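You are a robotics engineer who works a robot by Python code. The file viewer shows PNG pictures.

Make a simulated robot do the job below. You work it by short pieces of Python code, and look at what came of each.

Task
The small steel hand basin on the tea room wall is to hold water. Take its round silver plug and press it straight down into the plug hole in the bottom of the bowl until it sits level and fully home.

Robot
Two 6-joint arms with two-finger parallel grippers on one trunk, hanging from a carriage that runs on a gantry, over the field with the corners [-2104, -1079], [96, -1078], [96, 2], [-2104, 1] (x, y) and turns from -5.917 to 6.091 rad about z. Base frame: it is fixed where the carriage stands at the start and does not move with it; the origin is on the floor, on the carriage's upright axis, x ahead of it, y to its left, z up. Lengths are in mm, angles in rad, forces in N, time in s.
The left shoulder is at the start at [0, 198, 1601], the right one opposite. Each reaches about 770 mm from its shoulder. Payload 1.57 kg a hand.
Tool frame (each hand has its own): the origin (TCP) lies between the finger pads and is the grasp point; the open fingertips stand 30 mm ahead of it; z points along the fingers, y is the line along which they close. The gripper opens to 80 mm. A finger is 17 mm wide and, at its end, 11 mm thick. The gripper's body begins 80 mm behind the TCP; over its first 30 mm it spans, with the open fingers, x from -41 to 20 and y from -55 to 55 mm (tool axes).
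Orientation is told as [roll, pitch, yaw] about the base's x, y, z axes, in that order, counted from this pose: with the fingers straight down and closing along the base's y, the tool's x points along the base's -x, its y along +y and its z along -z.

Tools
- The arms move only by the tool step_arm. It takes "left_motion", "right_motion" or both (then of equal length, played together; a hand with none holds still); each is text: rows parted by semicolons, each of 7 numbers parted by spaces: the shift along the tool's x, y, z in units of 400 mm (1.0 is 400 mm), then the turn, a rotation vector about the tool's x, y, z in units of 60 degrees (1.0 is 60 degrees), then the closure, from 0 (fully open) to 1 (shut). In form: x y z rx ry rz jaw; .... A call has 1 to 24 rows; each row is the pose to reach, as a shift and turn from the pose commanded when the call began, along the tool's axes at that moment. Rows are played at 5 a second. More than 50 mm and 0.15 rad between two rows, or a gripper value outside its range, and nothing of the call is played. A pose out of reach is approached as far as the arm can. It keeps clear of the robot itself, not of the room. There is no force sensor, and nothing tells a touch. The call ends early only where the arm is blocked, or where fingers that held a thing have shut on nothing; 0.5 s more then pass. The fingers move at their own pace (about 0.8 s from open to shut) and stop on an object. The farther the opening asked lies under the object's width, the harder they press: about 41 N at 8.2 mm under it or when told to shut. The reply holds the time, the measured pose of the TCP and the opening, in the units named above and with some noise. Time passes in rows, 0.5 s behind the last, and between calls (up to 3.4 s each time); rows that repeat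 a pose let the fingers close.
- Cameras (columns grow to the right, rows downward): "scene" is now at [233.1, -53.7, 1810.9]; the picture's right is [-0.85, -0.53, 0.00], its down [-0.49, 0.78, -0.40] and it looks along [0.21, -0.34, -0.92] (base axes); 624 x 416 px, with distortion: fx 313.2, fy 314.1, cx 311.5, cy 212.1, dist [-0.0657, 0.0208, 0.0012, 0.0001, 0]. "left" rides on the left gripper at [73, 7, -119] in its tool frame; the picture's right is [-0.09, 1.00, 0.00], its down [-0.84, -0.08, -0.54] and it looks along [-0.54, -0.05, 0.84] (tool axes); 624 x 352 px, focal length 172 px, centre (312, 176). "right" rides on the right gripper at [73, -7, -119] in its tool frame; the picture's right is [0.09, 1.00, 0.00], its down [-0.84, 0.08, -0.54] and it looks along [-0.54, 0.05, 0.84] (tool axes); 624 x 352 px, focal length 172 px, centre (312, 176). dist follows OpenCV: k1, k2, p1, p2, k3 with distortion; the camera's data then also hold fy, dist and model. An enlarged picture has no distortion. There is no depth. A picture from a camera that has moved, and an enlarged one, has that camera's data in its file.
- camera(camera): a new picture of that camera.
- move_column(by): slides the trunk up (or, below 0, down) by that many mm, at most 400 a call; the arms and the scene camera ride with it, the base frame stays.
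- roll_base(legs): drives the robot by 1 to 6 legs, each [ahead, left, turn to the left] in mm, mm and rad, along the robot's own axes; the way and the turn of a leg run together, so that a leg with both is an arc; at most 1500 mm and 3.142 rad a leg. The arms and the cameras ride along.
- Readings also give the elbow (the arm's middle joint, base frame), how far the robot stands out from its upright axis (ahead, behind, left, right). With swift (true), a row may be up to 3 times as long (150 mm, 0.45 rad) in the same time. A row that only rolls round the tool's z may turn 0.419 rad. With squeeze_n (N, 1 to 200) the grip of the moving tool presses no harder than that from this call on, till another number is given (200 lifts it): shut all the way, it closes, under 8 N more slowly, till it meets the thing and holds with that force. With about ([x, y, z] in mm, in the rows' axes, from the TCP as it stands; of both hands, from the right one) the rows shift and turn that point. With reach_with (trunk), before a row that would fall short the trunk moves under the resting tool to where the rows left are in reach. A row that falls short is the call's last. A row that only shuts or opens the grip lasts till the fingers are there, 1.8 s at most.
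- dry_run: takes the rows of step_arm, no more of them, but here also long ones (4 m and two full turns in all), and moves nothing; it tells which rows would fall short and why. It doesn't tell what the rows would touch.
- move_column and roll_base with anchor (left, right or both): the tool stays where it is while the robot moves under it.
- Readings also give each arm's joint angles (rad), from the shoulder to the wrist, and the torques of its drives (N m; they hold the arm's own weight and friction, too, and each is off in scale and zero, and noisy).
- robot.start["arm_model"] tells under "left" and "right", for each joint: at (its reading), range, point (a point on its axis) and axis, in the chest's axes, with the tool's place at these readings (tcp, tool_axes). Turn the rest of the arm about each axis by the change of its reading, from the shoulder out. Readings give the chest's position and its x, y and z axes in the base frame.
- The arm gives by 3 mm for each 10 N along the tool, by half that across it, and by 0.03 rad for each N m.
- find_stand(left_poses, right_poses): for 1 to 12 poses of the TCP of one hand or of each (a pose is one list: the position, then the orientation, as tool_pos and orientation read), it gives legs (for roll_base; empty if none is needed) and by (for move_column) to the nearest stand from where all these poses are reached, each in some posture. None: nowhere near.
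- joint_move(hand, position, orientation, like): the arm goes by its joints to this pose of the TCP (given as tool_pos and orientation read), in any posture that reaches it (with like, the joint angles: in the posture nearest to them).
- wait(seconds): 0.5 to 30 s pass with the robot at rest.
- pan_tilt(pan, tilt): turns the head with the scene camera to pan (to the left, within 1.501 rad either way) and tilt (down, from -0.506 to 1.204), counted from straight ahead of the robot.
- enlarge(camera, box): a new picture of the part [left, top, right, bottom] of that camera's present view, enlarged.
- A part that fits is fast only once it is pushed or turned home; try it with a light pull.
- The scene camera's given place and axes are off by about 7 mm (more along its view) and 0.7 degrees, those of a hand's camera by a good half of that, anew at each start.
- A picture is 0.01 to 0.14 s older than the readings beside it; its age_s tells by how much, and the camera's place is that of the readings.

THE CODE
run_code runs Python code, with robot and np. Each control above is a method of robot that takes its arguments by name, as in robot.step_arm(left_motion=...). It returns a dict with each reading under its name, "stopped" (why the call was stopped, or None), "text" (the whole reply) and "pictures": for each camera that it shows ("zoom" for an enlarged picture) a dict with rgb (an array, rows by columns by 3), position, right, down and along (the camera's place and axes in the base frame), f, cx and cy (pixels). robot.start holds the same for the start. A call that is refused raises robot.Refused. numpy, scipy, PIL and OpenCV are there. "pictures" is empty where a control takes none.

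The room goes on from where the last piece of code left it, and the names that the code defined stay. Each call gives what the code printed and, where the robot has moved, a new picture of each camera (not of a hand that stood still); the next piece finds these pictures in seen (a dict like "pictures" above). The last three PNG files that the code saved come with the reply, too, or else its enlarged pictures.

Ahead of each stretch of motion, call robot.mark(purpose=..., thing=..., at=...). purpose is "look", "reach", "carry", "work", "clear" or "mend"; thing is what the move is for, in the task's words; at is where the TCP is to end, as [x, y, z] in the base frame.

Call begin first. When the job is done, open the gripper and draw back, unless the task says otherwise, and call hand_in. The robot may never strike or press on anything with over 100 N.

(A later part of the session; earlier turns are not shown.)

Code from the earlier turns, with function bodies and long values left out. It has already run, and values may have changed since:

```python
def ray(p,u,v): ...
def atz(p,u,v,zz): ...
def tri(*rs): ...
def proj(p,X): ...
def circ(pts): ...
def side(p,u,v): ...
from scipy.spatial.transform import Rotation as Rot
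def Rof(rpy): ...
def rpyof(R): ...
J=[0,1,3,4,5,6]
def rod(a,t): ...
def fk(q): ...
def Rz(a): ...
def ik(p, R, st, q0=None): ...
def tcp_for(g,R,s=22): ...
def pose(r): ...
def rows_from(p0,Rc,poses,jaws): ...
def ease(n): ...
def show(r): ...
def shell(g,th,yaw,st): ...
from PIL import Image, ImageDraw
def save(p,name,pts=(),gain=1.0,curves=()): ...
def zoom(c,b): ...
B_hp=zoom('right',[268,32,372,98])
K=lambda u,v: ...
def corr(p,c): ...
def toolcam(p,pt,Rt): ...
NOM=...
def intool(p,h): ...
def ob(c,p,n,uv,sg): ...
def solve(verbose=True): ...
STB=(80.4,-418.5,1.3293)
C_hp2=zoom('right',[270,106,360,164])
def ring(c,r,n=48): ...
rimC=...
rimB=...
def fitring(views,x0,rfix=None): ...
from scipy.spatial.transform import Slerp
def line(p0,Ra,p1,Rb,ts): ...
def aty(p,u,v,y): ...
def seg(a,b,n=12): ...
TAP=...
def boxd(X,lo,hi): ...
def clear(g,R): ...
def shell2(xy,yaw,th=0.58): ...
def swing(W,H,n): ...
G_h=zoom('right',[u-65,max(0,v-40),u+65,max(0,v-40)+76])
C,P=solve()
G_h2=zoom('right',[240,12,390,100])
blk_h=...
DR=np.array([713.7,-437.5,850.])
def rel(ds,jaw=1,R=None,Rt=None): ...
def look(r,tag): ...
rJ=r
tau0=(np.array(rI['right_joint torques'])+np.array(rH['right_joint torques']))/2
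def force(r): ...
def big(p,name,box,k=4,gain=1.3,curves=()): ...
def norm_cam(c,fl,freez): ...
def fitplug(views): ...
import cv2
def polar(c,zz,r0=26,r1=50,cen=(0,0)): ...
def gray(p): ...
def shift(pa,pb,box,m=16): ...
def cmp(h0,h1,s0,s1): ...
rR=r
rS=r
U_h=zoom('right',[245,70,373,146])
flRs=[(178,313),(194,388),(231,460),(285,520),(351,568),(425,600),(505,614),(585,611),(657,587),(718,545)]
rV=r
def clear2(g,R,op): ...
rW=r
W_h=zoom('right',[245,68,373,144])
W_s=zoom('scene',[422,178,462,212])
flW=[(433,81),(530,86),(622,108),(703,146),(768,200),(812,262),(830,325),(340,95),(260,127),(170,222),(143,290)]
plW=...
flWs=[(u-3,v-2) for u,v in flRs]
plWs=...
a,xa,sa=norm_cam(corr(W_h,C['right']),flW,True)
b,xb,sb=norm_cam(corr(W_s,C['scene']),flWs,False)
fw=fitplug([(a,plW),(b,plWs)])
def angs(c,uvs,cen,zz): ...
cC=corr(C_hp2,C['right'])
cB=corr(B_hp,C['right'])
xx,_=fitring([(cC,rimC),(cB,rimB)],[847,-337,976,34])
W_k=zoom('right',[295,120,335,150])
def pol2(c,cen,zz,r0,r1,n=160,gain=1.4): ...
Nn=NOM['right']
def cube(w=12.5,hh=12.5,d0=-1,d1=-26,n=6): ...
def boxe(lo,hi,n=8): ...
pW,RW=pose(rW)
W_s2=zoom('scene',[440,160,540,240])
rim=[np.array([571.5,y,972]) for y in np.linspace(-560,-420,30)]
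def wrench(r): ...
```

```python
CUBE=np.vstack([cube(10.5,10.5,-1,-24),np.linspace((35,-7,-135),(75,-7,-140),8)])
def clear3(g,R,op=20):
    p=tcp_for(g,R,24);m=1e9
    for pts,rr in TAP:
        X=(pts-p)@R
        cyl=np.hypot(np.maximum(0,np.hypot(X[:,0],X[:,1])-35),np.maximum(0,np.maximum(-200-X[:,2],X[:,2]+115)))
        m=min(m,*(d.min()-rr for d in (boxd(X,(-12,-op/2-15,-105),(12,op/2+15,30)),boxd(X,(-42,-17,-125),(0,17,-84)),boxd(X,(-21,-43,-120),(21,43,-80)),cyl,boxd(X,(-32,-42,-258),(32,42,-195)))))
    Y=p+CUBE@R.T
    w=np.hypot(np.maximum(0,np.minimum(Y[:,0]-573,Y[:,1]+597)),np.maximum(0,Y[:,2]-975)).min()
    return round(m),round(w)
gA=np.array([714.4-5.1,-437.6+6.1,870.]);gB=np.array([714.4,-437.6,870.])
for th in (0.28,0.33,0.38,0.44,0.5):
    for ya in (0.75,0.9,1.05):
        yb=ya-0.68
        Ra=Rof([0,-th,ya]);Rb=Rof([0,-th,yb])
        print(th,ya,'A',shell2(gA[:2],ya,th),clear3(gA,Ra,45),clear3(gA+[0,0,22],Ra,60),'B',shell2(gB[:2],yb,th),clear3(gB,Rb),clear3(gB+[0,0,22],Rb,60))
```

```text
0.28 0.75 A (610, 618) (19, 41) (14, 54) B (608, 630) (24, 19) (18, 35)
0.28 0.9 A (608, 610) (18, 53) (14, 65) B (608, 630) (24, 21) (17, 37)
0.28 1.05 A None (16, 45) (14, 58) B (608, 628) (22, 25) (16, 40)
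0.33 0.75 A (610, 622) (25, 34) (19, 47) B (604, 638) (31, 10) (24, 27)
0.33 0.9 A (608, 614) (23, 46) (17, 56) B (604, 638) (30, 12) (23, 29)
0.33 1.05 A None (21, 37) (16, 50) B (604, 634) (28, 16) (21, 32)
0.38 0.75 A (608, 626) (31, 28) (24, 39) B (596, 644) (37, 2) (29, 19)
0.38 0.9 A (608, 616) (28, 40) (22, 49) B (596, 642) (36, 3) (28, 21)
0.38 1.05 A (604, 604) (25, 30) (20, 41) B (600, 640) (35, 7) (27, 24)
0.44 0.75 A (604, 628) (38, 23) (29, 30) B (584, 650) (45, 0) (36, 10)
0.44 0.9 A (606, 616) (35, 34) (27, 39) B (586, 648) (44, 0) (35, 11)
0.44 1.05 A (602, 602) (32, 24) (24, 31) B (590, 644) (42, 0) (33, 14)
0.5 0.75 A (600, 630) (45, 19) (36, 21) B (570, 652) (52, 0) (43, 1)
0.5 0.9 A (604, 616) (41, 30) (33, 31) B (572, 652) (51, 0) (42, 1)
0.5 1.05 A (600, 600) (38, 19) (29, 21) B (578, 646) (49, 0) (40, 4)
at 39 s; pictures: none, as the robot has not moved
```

```python
TH2=0.31;Ra=Rof([0,-TH2,0.73]);gA=np.array([709.4,-431.2,868.3])
gW=pW+RW@[0,0,24];print(gW)
sl=Slerp([0,1],Rot.from_matrix([RW,Ra]));ps=[]
for t in ease(6):
    R=sl(min(t,1)).as_matrix();g=gW+(gA-gW)*np.array([t,t,t**0.8]);ps.append((tcp_for(g,R,24),R))
    print(g.round(1),ik(*ps[-1],(81.3,-416.7,1.3293,1484.5),rW['right_joint angles'])[0].round(2),clear3(g,R,80-40*t))
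rowsX=rows_from(pW,RW,ps,0.52*ease(6))
dr=robot.dry_run(right_motion=rowsX)['text'];print(dr)
```

```text
[ 715.001 -438.142  890.425]
[ 714.4 -437.4  886.7] [ 1.5   0.36  0.    0.85  0.54 -0.92 -1.16] (42, 17)
[ 713.4 -436.2  882.3] [ 1.47  0.38  0.    0.82  0.48 -0.92 -1.11] (38, 20)
[ 712.2 -434.7  877.7] [ 1.44  0.42  0.    0.77  0.41 -0.92 -1.05] (34, 23)
[ 711.  -433.2  873.5] [ 1.41  0.46  0.    0.7   0.35 -0.92 -0.99] (30, 28)
[ 710.  -431.9  870.2] [ 1.39  0.5   0.    0.63  0.3  -0.91 -0.95] (26, 32)
[ 709.4 -431.2  868.3] [ 1.38  0.54  0.    0.57  0.28 -0.9  -0.93] (23, 35)
every row is in reach
at 39 s; pictures: scene
```

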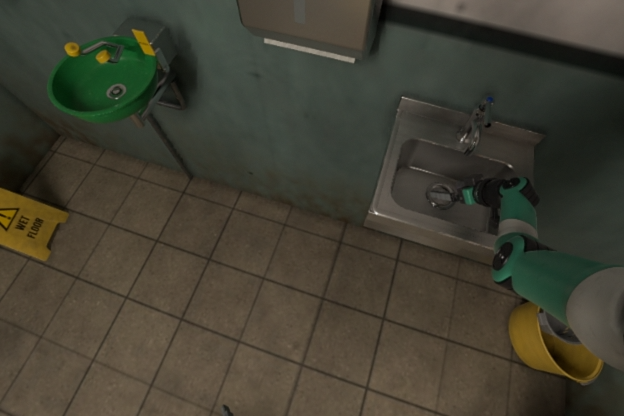

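```python
robot.mark(purpose='mend',thing='round silver plug',at=[round(float(v)) for v in ps[-1][0]])
r=robot.step_arm(right_motion=rowsX,squeeze_n=30);show(r);rX=r
pX,RX=pose(r);print(pX+RX@[0,0,24])
X_h=zoom('right',[245,92,369,192]);X_s=zoom('scene',[420,174,470,214])
save(corr(X_h,C['right']),'a.png',[pX+RX@[0,0,24]+[0,0,4.3]],gain=1.3);save(corr(X_s,C['scene']),'b.png',[pX+RX@[0,0,24]+[0,0,4.3]],gain=1.3)
```

```text
{'stopped': None, 't': 40.7, 'right_tool_pos': [703.3, -434.5, 893.0], 'right_orientation': [0.005, -0.313, 0.728], 'right_opening': 39.6, 'right_joint angles': [1.377, 0.525, 0.0, 0.597, 0.281, -0.918, -0.925], 'right_joint torques': [0.2, 10.29, -0.15, 2.93, 0.23, 0.21, -0.1], 'robot x, y, heading': [78.1, -417.2, 1.327], 'chest position': [81.5, -416.3, 1484.2]}
[ 708.737 -429.493  870.166]
at 41 s; pictures: scene, right, a.png, b.png
```

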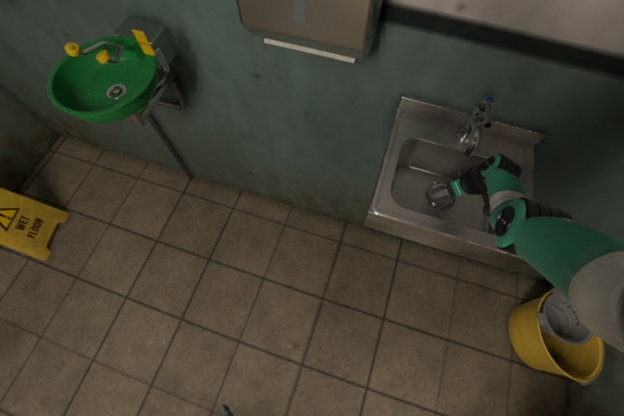

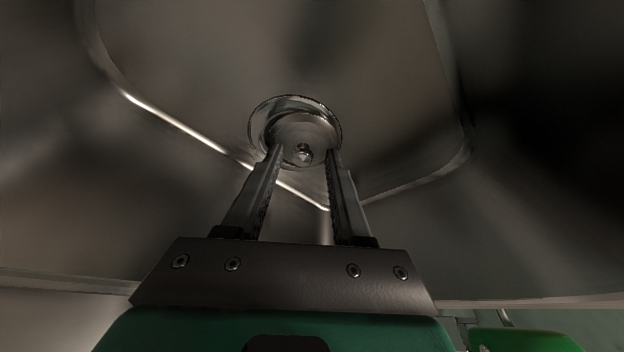

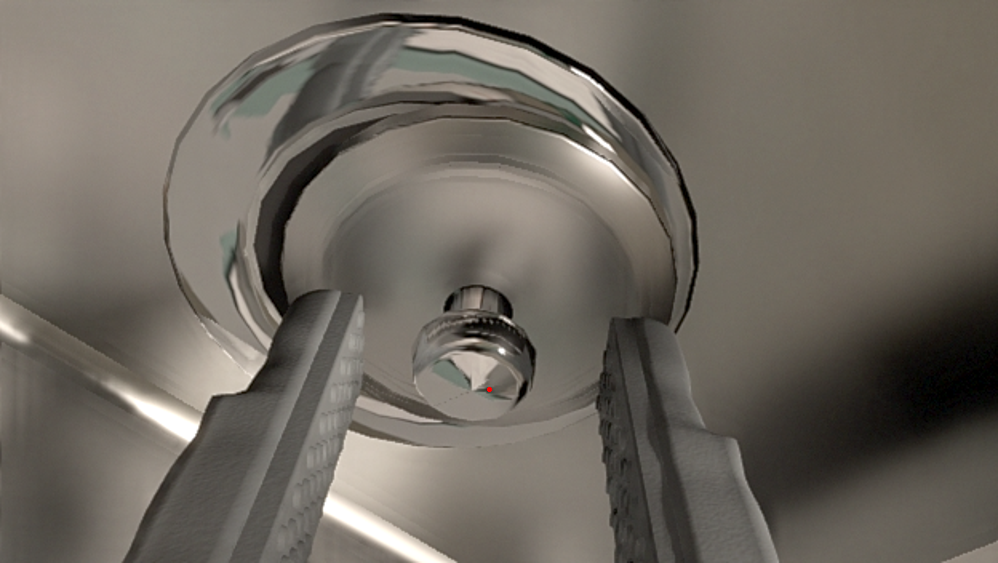

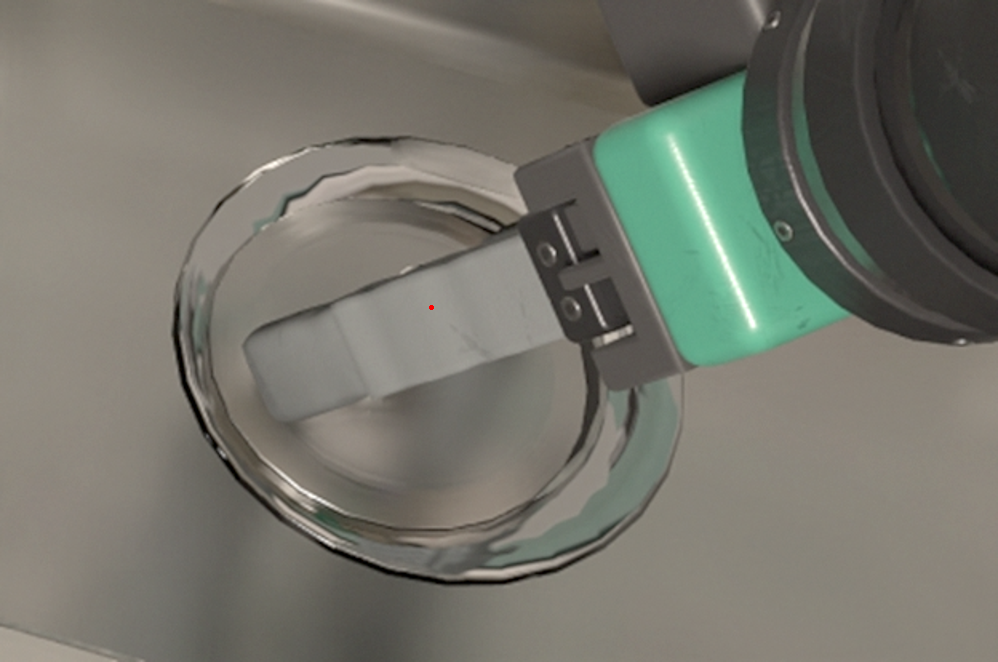

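```python
flX=[(388,13),(462,16),(532,37),(595,73),(645,118),(680,168),(697,220),(317,26),(255,53),(207,92),(177,140),(163,192)]
a,xa,sa=norm_cam(corr(X_h,C['right']),flX,True);print(xa,sa)
kt=atz(a,*K(472,390),23.0);gX=pX+RX@[0,0,24]-xa;print('knob top',kt,'grasp point',gX)
d=np.array([kt[0]-gX[0],kt[1]-gX[1],19.6-gX[2]]);print(d)
assert np.linalg.norm(d)<4.5
r=robot.step_arm(right_motion=rel([d*0.6,d,d],jaw=[0.58,0.64,1],R=Ra));show(r);rY=r
Y_h=zoom('right',[245,92,369,192]);save(Y_h,'a.png',gain=1.3)
if r['stopped'] is None and 17<r['right_opening']<22:
    robot.mark(purpose='mend',thing='round silver plug',at=[704,-436,917])
    r=robot.move_column(by=24);show(r);rZ=r
    pZ,RZ=pose(r);gZ=pZ+RZ@[0,0,24];print(gZ)
    Rb=Rof([0,-TH2,0.05]);gB=np.array([714.4,-437.5,gZ[2]+2]);sl=Slerp([0,1],Rot.from_matrix([RZ,Rb]));ps=[]
    for t in ease(7):
        R=sl(min(t,1)).as_matrix();g=gZ+(gB-gZ)*t;ps.append((tcp_for(g,R,24),R))
        print(g.round(1),ik(*ps[-1],(81.3,-416.7,1.3293,1508.5),r['right_joint angles'])[0].round(2),clear3(g,R,20))
    rowsZ=rows_from(pZ,RZ,ps,[1]*7);print(robot.dry_run(right_motion=rowsZ)['text'])
```

```text
[ 715.063 -438.619  849.533] 0.10838092310409696
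knob top [-2.587  8.758 23.   ] grasp point [-6.326  9.126 20.634]
[ 3.74  -0.368 -1.034]
{'stopped': None, 't': 42.6, 'right_tool_pos': [707.1, -435.7, 891.6], 'right_orientation': [0.005, -0.313, 0.728], 'right_opening': 19.1, 'right_joint angles': [1.379, 0.567, 0.0, 0.511, 0.291, -0.876, -0.942], 'right_joint torques': [-0.19, 10.25, -0.15, 3.05, 0.18, 0.18, -0.07], 'robot x, y, heading': [78.1, -417.2, 1.327], 'chest position': [81.4, -416.3, 1484.2]}
{'stopped': None, 't': 43.7, 'right_tool_pos': [707.8, -435.6, 916.1], 'right_orientation': [0.008, -0.315, 0.729], 'right_opening': 19.1, 'right_joint angles': [1.379, 0.567, 0.0, 0.51, 0.291, -0.876, -0.942], 'right_joint torques': [-0.25, 10.94, -0.13, 3.02, 0.26, 0.26, -0.12], 'robot x, y, heading': [78.1, -417.2, 1.327], 'chest position': [80.9, -416.3, 1506.8]}
[ 713.218 -430.504  893.282]
[ 713.3 -431.1  893.5] [ 1.37  0.54  0.    0.56  0.27 -0.88 -0.86] (14, 49)
[ 713.5 -432.1  893.7] [ 1.36  0.5   0.    0.64  0.23 -0.89 -0.73] (15, 44)
[ 713.7 -433.3  894.1] [ 1.34  0.47  0.    0.7   0.18 -0.9  -0.56] (17, 39)
[ 713.9 -434.7  894.5] [ 1.32  0.45  0.    0.74  0.13 -0.9  -0.38] (19, 36)
[ 714.1 -435.9  894.8] [ 1.3   0.43  0.    0.77  0.07 -0.9  -0.21] (20, 34)
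[ 714.3 -436.9  895.1] [ 1.28  0.43  0.    0.78  0.02 -0.9  -0.07] (21, 33)
[ 714.4 -437.5  895.3] [ 1.27  0.43  0.    0.78 -0.01 -0.9   0.02] (21, 33)
every row is in reach
at 44 s; pictures: scene, right, left, a.png
```

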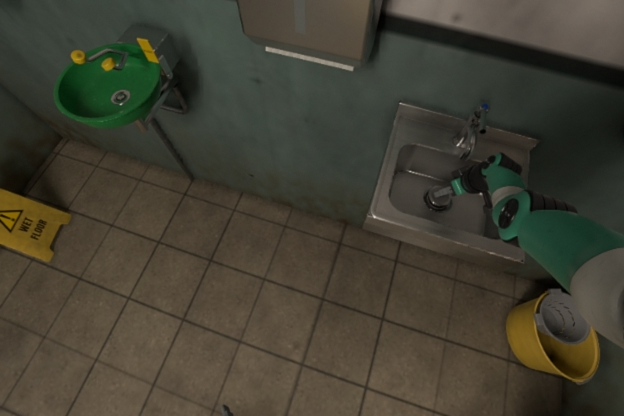

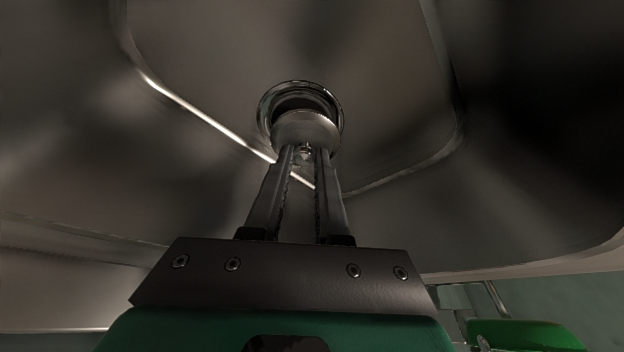

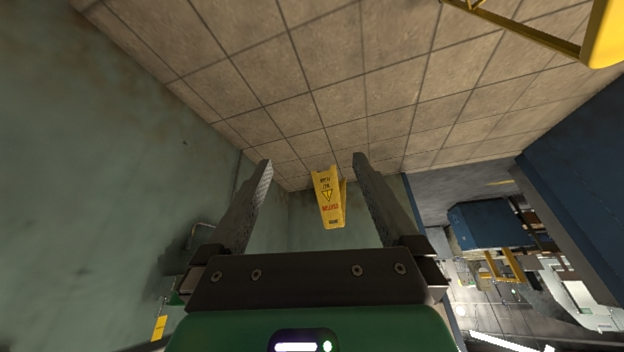

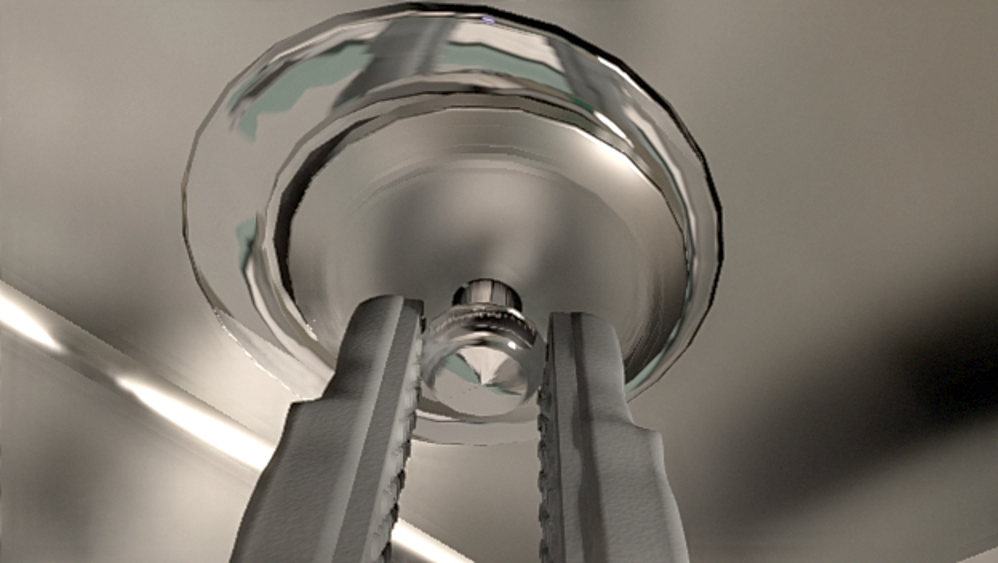

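```python
robot.mark(purpose='carry',thing='round silver plug',at=[707,-438,900])
r=robot.step_arm(right_motion=rowsZ);show(r);rA2=r
A2_h=zoom('right',[238,74,374,180]);A2_s=zoom('scene',[414,174,464,218])
save(A2_h,'a.png',gain=1.3);save(A2_s,'b.png',gain=1.3)
A2_s2=zoom('scene',[400,140,520,240]);save(A2_s2,'c.png',gain=1.4)
```

```text
{'stopped': None, 't': 45.6, 'right_tool_pos': [707.0, -438.8, 917.8], 'right_orientation': [-0.003, -0.313, 0.052], 'right_opening': 19.1, 'right_joint angles': [1.269, 0.426, 0.0, 0.785, -0.005, -0.899, 0.01], 'right_joint torques': [-0.51, 9.95, -0.11, 3.31, -0.11, 0.32, 0.02], 'robot x, y, heading': [78.1, -417.2, 1.327], 'chest position': [80.9, -416.3, 1506.8]}
at 46 s; pictures: scene, right, a.png, b.png, c.png
```

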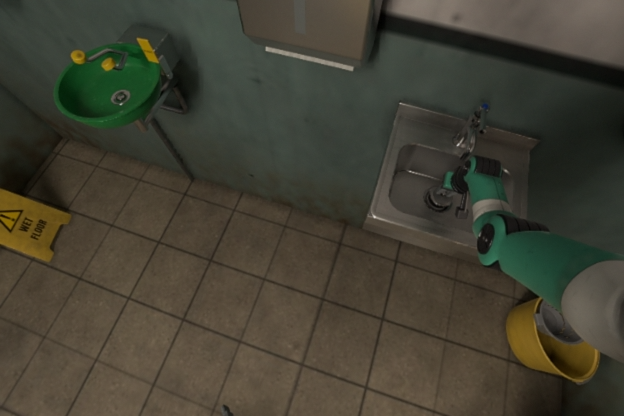

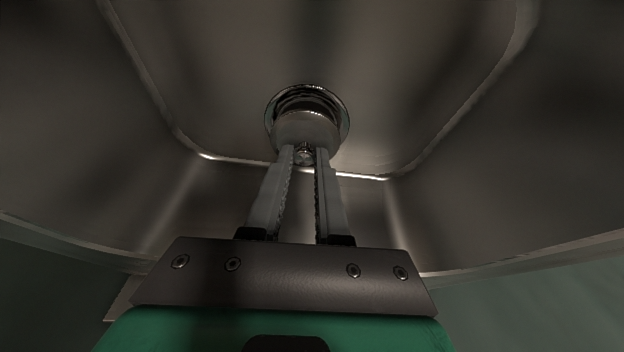

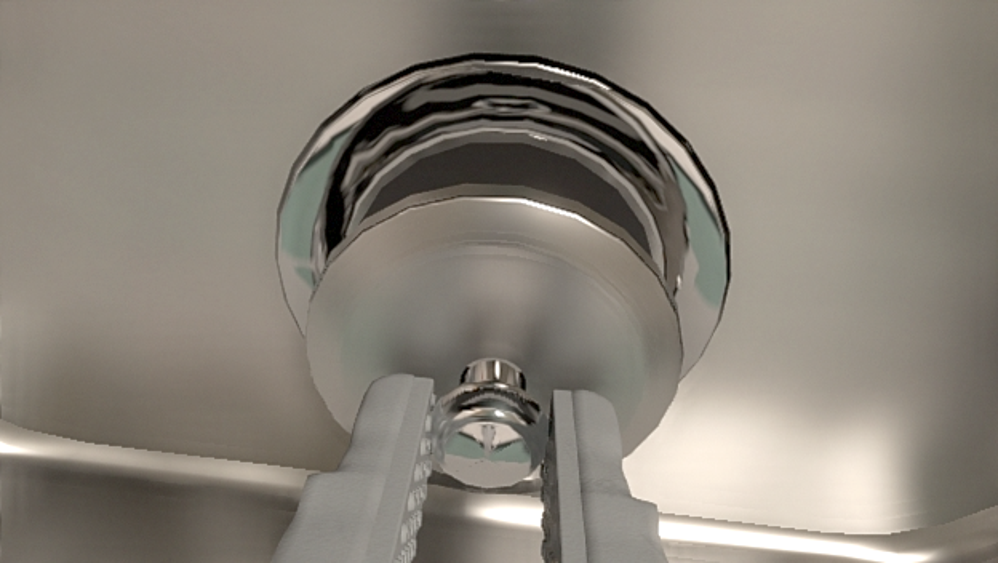

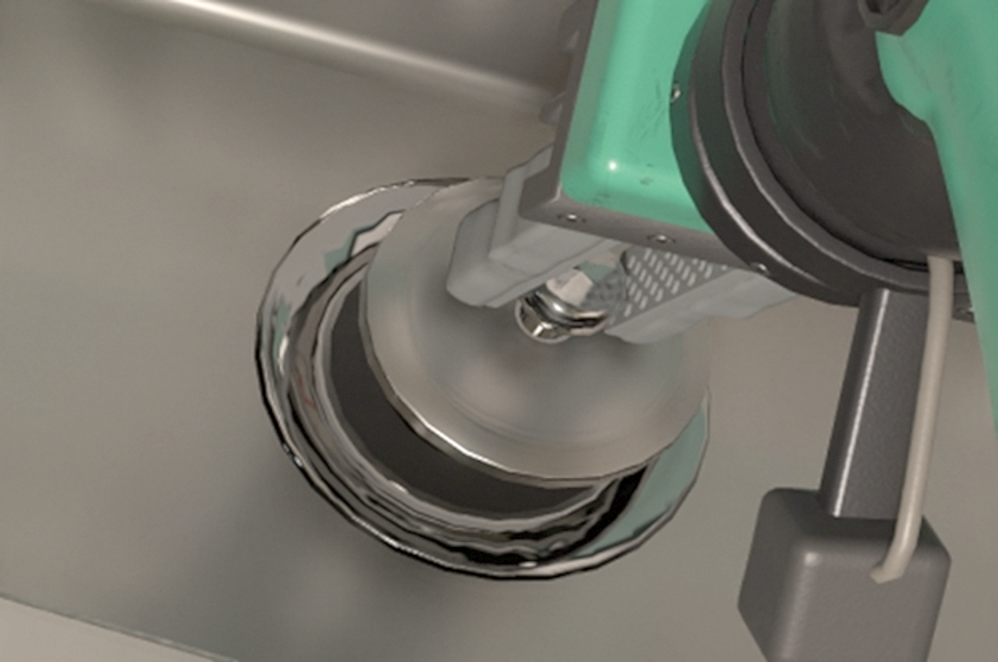

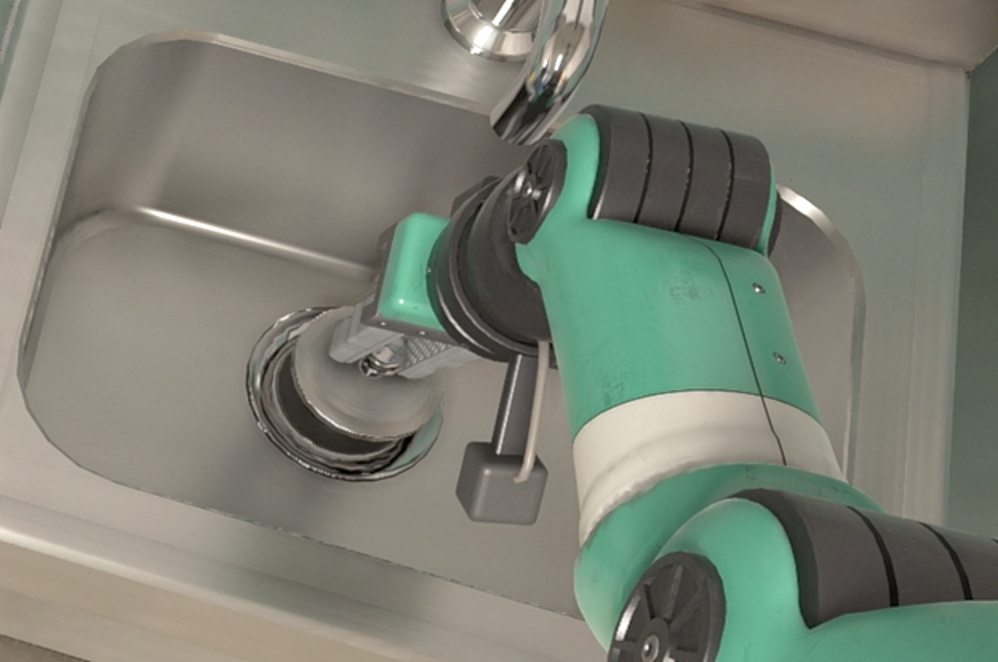

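```python
fl=[(474,53),(537,55),(597,72),(650,103),(692,145),(718,194),(731,246),(412,65),(358,92),(318,128),(290,172),(277,215)]
pl=[(465,197),(520,199),(572,213),(618,240),(653,274),(675,313),(683,355),(677,393),(657,428),(412,207),(366,231),(331,263),(311,300),(306,340),(313,380),(335,418)]
fls=[(255,345),(266,405),(294,462),(338,512),(392,550),(452,573),(515,581),(577,573),(632,549),(675,512)]
pls=[(420,203),(382,240),(366,290),(368,340),(392,388),(430,428),(482,460),(538,478),(592,480),(645,465),(685,432)]
a,xa,sa=norm_cam(corr(A2_h,C['right']),fl,True);b,xb,sb=norm_cam(corr(A2_s,C['scene']),fls,False)
f2=fitplug([(a,pl),(b,pls)]);print(xa,sa,xb,sb,f2)
print('hand only',fitring([(a,pl)],[0,0,30,33.75],rfix=33.75))
pA2,RA2=pose(rA2);print(pA2+RA2@[0,0,24])
Image.fromarray(np.vstack([polar(a,0),polar(b,0),polar(a,f2[0][2],cen=f2[0][:2]),polar(b,f2[0][2],cen=f2[0][:2])])).save('a.png')
```

```text
[ 714.966 -437.419  848.339] 0.08802409015941381 [ 714.639 -437.536  849.   ] 0.15392169576801548 (array([-3.59, -0.6 , 29.71]), array([0.96, 0.22]), np.float64(33.72), np.float64(0.24))
hand only (array([-2.833, -0.541, 29.215, 33.75 ]), np.float64(0.09295822078017466))
[ 714.384 -438.488  894.966]
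at 46 s; pictures: a.png
```

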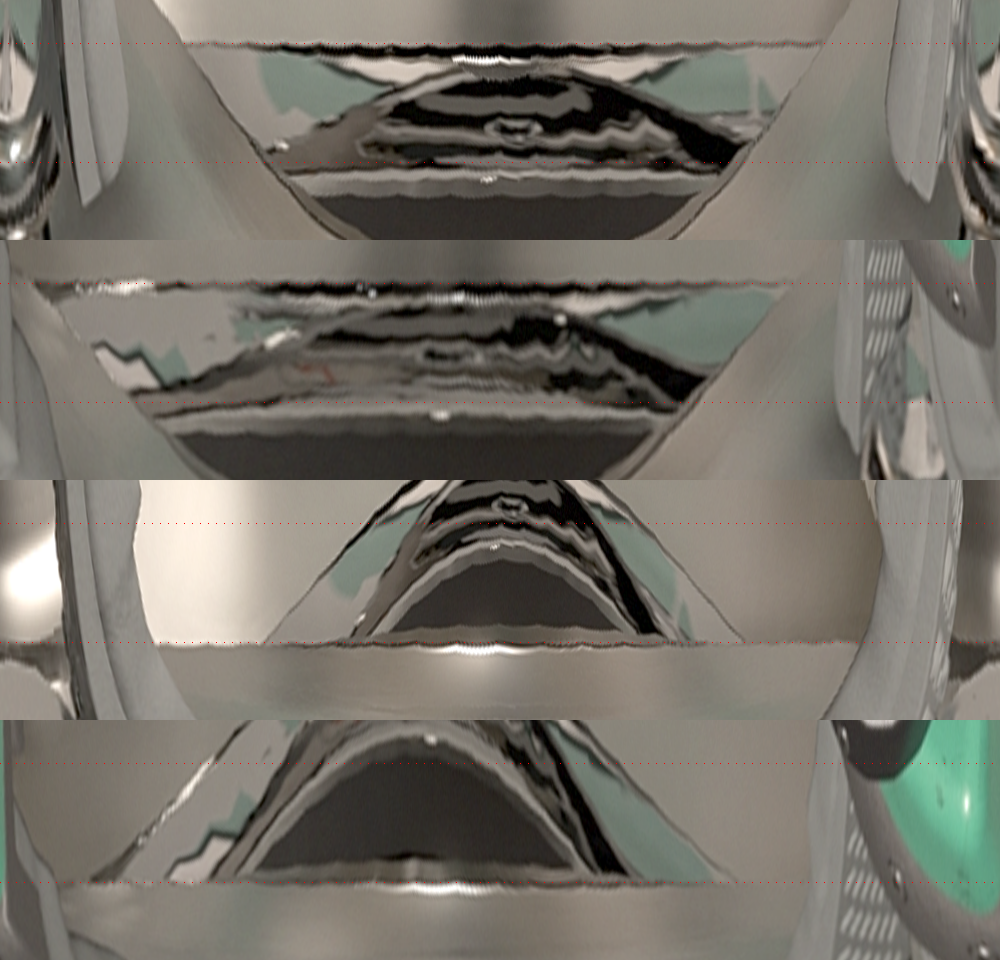

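```python
r=robot.move_column(by=-17);show(r)
rowsB2=rel([(2.0,0.4,-1),(3.3,0.6,-3),(3.3,0.6,-5.8),(3.3,0.6,-8.2),(2.7,0.6,-10),(1.9,0.6,-11.5)],R=Rb)
print(robot.dry_run(right_motion=rowsB2)['text'])
robot.mark(purpose='work',thing='round silver plug into the plug hole',at=[710,-438,892])
r=robot.step_arm(right_motion=rowsB2);show(r);rB2=r
tau0=np.array([-0.3,10.4,0,3.05,-0.03,0.27,-0.03]);print(force(r),wrench(r))
B2_h=zoom('right',[238,88,374,184]);B2_s=zoom('scene',[418,176,466,216])
save(B2_h,'a.png',gain=1.3);save(B2_s,'b.png',gain=1.3)
```

```text
{'stopped': None, 't': 46.4, 'right_tool_pos': [707.4, -438.7, 902.0], 'right_orientation': [-0.002, -0.313, 0.055], 'right_opening': 19.1, 'right_joint angles': [1.269, 0.424, 0.0, 0.794, -0.005, -0.904, 0.009], 'right_joint torques': [-0.19, 9.32, -0.13, 3.77, 0.01, 0.26, -0.09], 'robot x, y, heading': [78.1, -417.2, 1.327], 'chest position': [80.2, -417.0, 1490.6]}
every row is in reach
{'stopped': None, 't': 47.8, 'right_tool_pos': [709.7, -438.0, 892.2], 'right_orientation': [0.0, -0.313, 0.055], 'right_opening': 19.1, 'right_joint angles': [1.269, 0.48, 0.0, 0.641, -0.003, -0.808, 0.009], 'right_joint torques': [0.01, 7.77, -0.11, 2.53, -0.02, 0.39, -0.06], 'robot x, y, heading': [78.1, -417.2, 1.327], 'chest position': [80.2, -417.0, 1491.0]}
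(array([ 3.452, -0.121, -9.15 ]), array([-0.166,  0.713, -0.717, -0.065, -0.008,  0.03 ])) [-11.04  -1.18   4.17   0.23  -2.42]
at 48 s; pictures: scene, right, left, a.png, b.png
```

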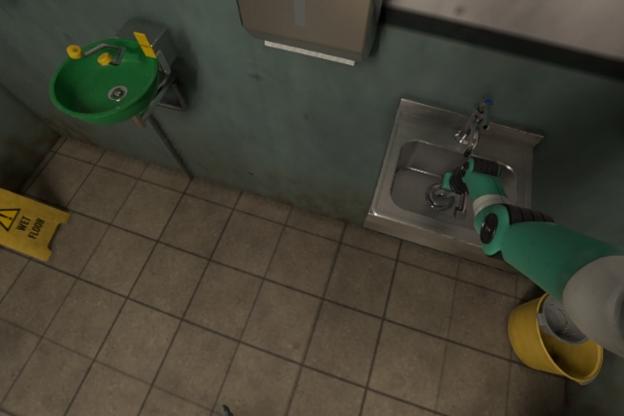

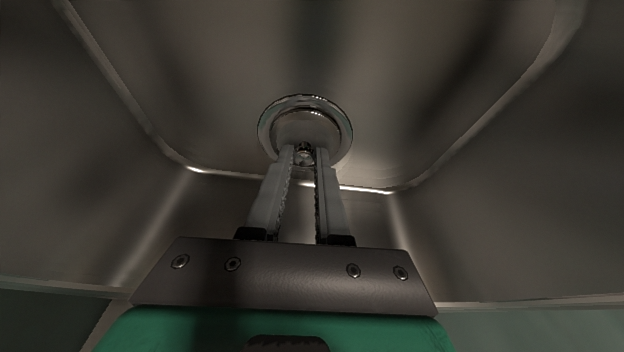

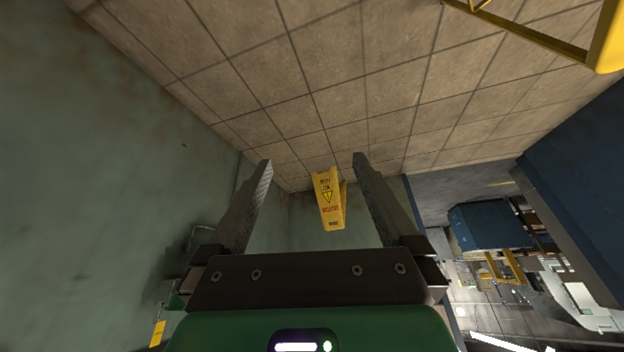

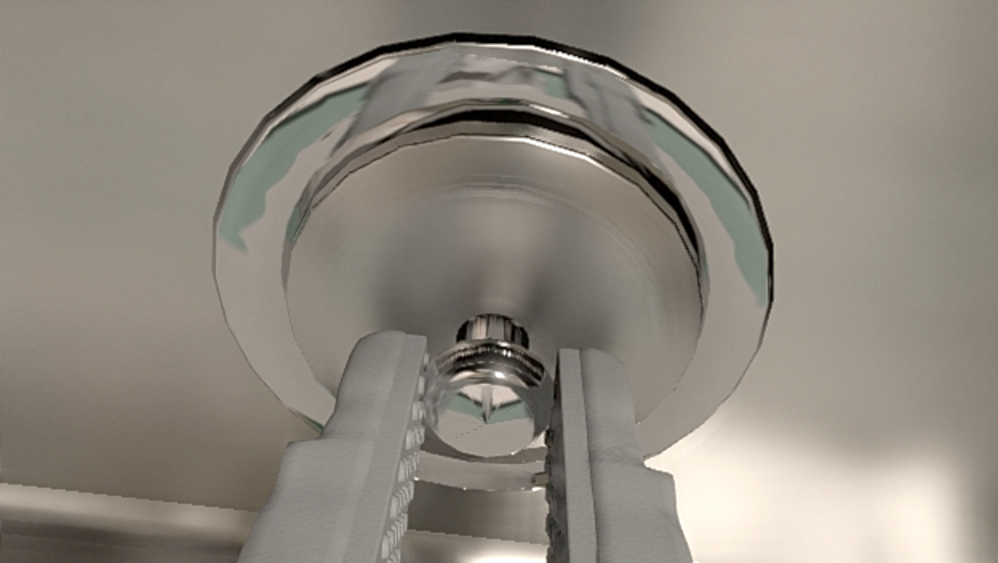

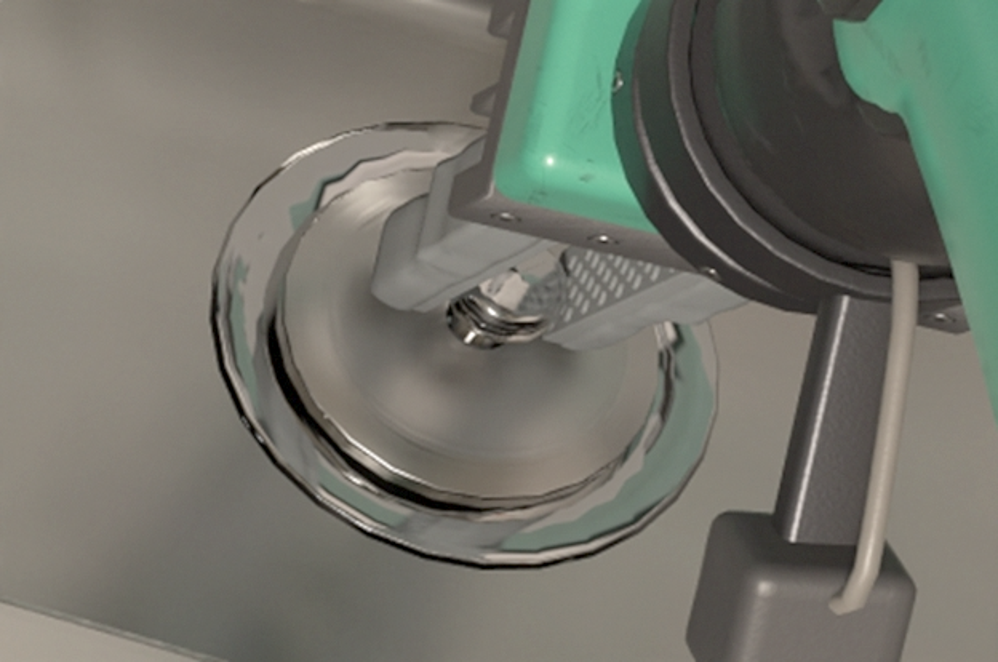

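```python
fl=[(456,32),(532,34),(602,53),(666,88),(720,135),(757,188),(774,245),(381,44),(316,74),(264,116),(229,168),(213,222)]
pl=[(460,135),(521,138),(580,155),(631,184),(672,223),(696,267),(703,312),(696,356),(674,394),(402,147),(350,172),(311,208),(290,250),(285,295),(294,340),(318,381)]
fls=[(210,318),(224,380),(253,437),(298,490),(355,532),(420,559),(485,569),(550,565),(610,545),(660,510)]
pls=[(390,174),(335,200),(300,238),(282,290),(286,345),(311,397),(350,443),(402,477),(460,496),(520,500),(577,488),(622,459),(653,415),(663,365)]
a,xa,sa=norm_cam(corr(B2_h,C['right']),fl,True);b,xb,sb=norm_cam(corr(B2_s,C['scene']),fls,False)
f3=fitplug([(a,pl),(b,pls)]);print(xa,sa,xb,sb,f3)
print('hand only',fitring([(a,pl)],[0,0,4,33.75],rfix=33.75))
if np.linalg.norm(f3[0][:2])<1.2:
    rowsC2=rel([(-0.8,0,-1.5),(-1.5,0,-2.8),(-2.0,0,-3.8)],R=Rb)
    print(robot.dry_run(right_motion=rowsC2)['text'])
    r=robot.step_arm(right_motion=rowsC2);show(r);rC2=r;print(force(r))
    C2_h=zoom('right',[238,88,374,184]);C2_s=zoom('scene',[418,176,466,216])
    print('flange',shift(B2_h,C2_h,(590,30,760,150)),'plug',shift(B2_h,C2_h,(450,305,535,345)))
    save(C2_h,'a.png',gain=1.3);save(C2_s,'b.png',gain=1.3)
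```

```text
[ 714.049 -438.723  848.898] 0.09434621555191879 [ 714.457 -437.387  849.   ] 0.23904459579749288 (array([-0.25,  0.09,  4.39]), array([ 1.36, -0.18]), np.float64(33.93), np.float64(0.35))
hand only (array([ 0.493,  0.3  ,  3.883, 33.75 ]), np.float64(0.18736140617338778))
every row is in reach
{'stopped': None, 't': 48.7, 'right_tool_pos': [710.2, -437.9, 891.0], 'right_orientation': [-0.001, -0.319, 0.059], 'right_opening': 19.1, 'right_joint angles': [1.267, 0.48, 0.0, 0.637, -0.003, -0.801, 0.007], 'right_joint torques': [-0.23, 4.76, -0.07, -0.21, -0.02, 0.19, 0.07], 'robot x, y, heading': [78.1, -417.2, 1.327], 'chest position': [80.7, -417.1, 1491.1]}
(array([  6.769,   0.342, -21.778]), array([-0.038,  0.202, -0.203, -0.015, -0.002, -0.1  ]))
flange [ 0.08 -0.97  0.99] plug [-0.03  0.85  0.99]
at 49 s; pictures: scene, a.png, b.png
```

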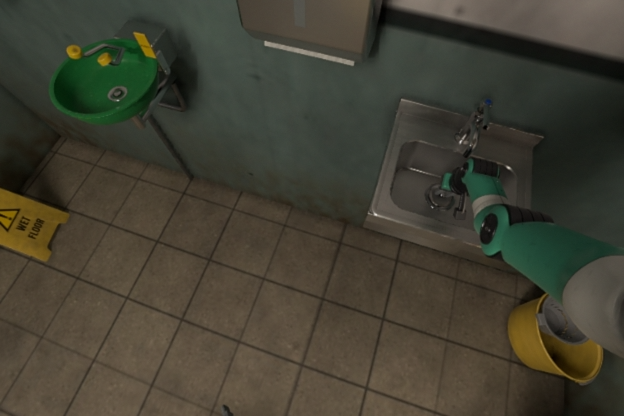

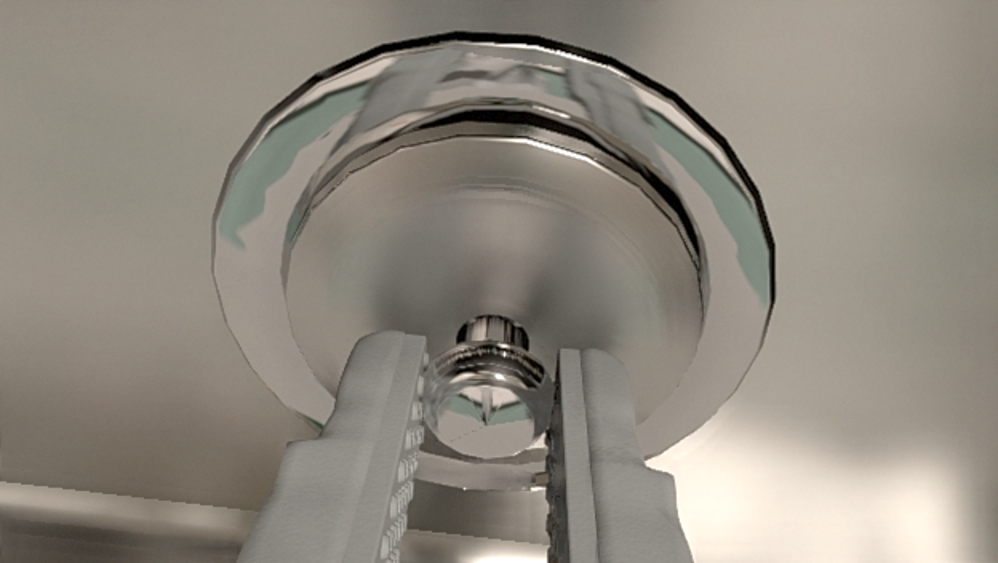

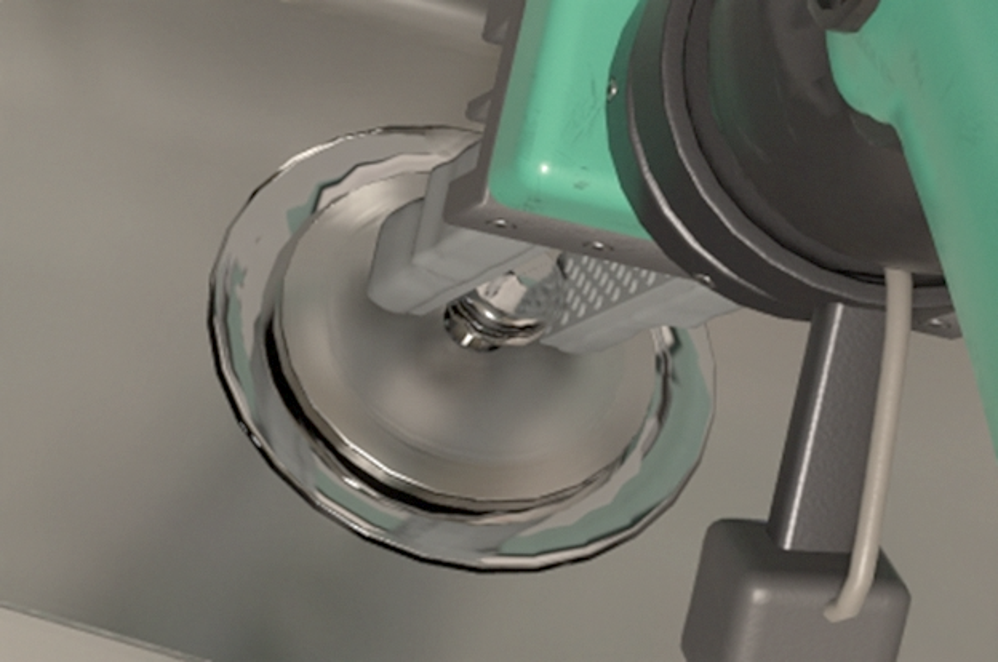

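```python
pC2,RC2=pose(rC2);gC2=pC2+RC2@[0,0,24];print(gC2)
for dx,dz_ in ((0,0),(-4,8),(-8,12),(-8,30),(-8,60),(-8,90),(-8,120),(-8,140)): print(dx,dz_,clear3(gC2+[dx,0,dz_],Rb,80))
print(shell2((gC2[0]-8,gC2[1]),0.05,TH2))
rowsD2=rel([(1.2,0,2.2),(2.4,0,4.3),(2.4,0,4.3),(1.0,0,9),(-2.5,0,14),(-5,0,17)],jaw=[1,1,0.5,0.3,0.12,0],R=Rb)
dr=robot.dry_run(right_motion=rowsD2)['text'];print(dr)
assert 'every row' in dr
robot.mark(purpose='clear',thing='round silver plug',at=[702,-438,1020])
r=robot.step_arm(right_motion=rowsD2);show(r);rD2=r
D2_h=zoom('right',[238,80,374,176]);D2_s=zoom('scene',[418,176,466,216])
save(D2_h,'a.png',gain=1.3);save(D2_s,'b.png',gain=1.3)
```

```text
[ 717.715 -437.48   868.211]
0 0 (26, 14)
-4 8 (27, 18)
-8 12 (30, 19)
-8 30 (25, 33)
-8 60 (27, 61)
-8 90 (36, 91)
-8 120 (27, 120)
-8 140 (21, 140)
(608, 640)
every row is in reach
{'stopped': None, 't': 50.7, 'right_tool_pos': [701.8, -438.1, 901.1], 'right_orientation': [-0.002, -0.313, 0.049], 'right_opening': 79.9, 'right_joint angles': [1.262, 0.391, 0.0, 0.848, -0.01, -0.925, 0.023], 'right_joint torques': [-0.51, 8.83, -0.15, 3.73, -0.06, 0.32, 0.0], 'robot x, y, heading': [78.1, -417.2, 1.327], 'chest position': [80.2, -417.0, 1490.9]}
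at 51 s; pictures: scene, right, a.png, b.png
```

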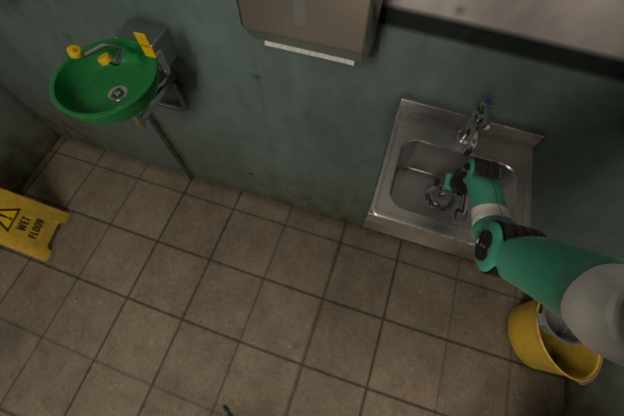

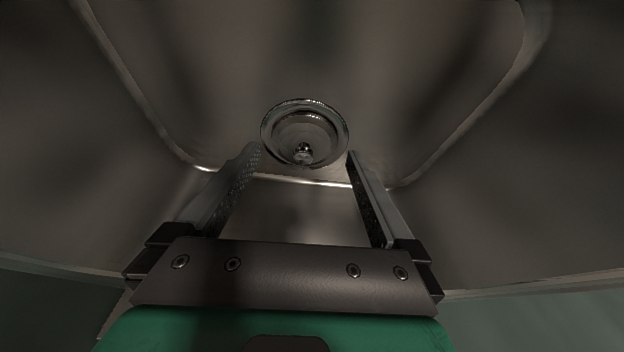

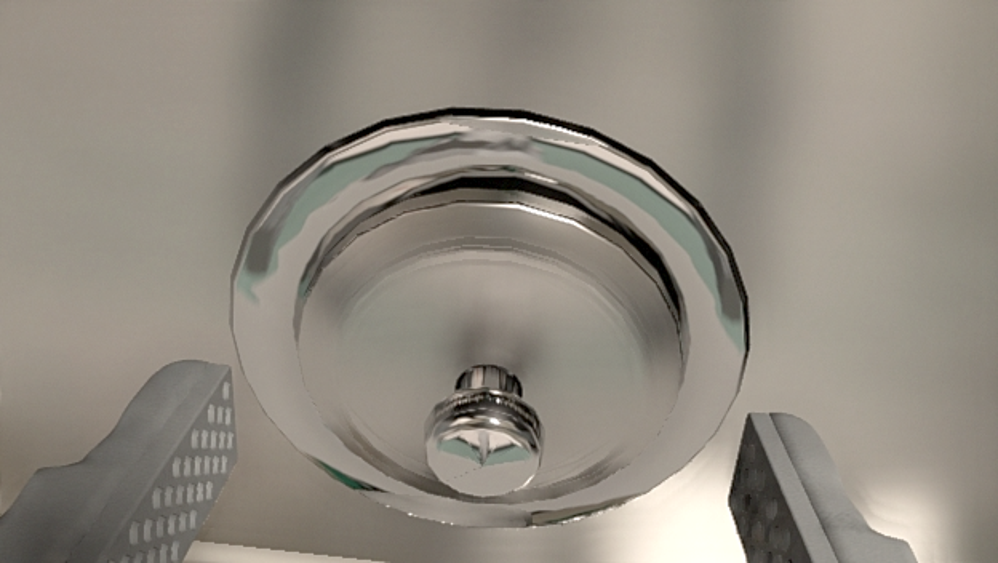

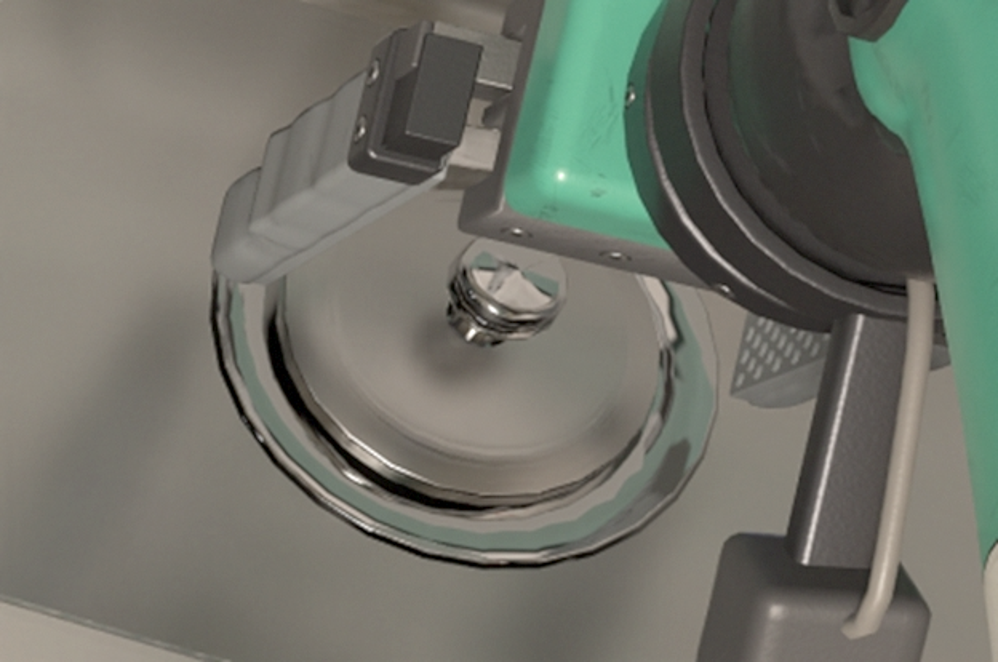

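```python
robot.mark(purpose='clear',thing='round silver plug',at=[702,-438,1011])
r=robot.move_column(by=110);show(r)
sf=robot.camera(camera='scene')['pictures']['scene'];u,v=proj(corr(sf,C['scene']),DR)
E2_s=zoom('scene',[u-22,v-18,u+22,v+16])
hf=robot.camera(camera='right')['pictures']['right'];u,v=proj(corr(hf,C['right']),DR)
E2_h=zoom('right',[u-55,v-42,u+55,v+40])
save(E2_h,'a.png',gain=1.3);save(E2_s,'b.png',gain=1.3)
E2_s2=zoom('scene',[350,105,530,280]);save(corr(E2_s2,C['scene']),'c.png',[P['lever'],P['tap'],P['spout']])
```

```text
{'stopped': None, 't': 52.6, 'right_tool_pos': [701.0, -437.1, 1011.7], 'right_orientation': [-0.001, -0.316, 0.048], 'right_opening': 79.9, 'right_joint angles': [1.264, 0.389, 0.0, 0.852, -0.009, -0.927, 0.023], 'right_joint torques': [-0.19, 8.7, -0.25, 3.73, -0.03, 0.19, -0.06], 'robot x, y, heading': [78.1, -417.2, 1.327], 'chest position': [80.2, -416.3, 1600.5]}
at 53 s; pictures: scene, right, left, a.png, b.png, c.png
```

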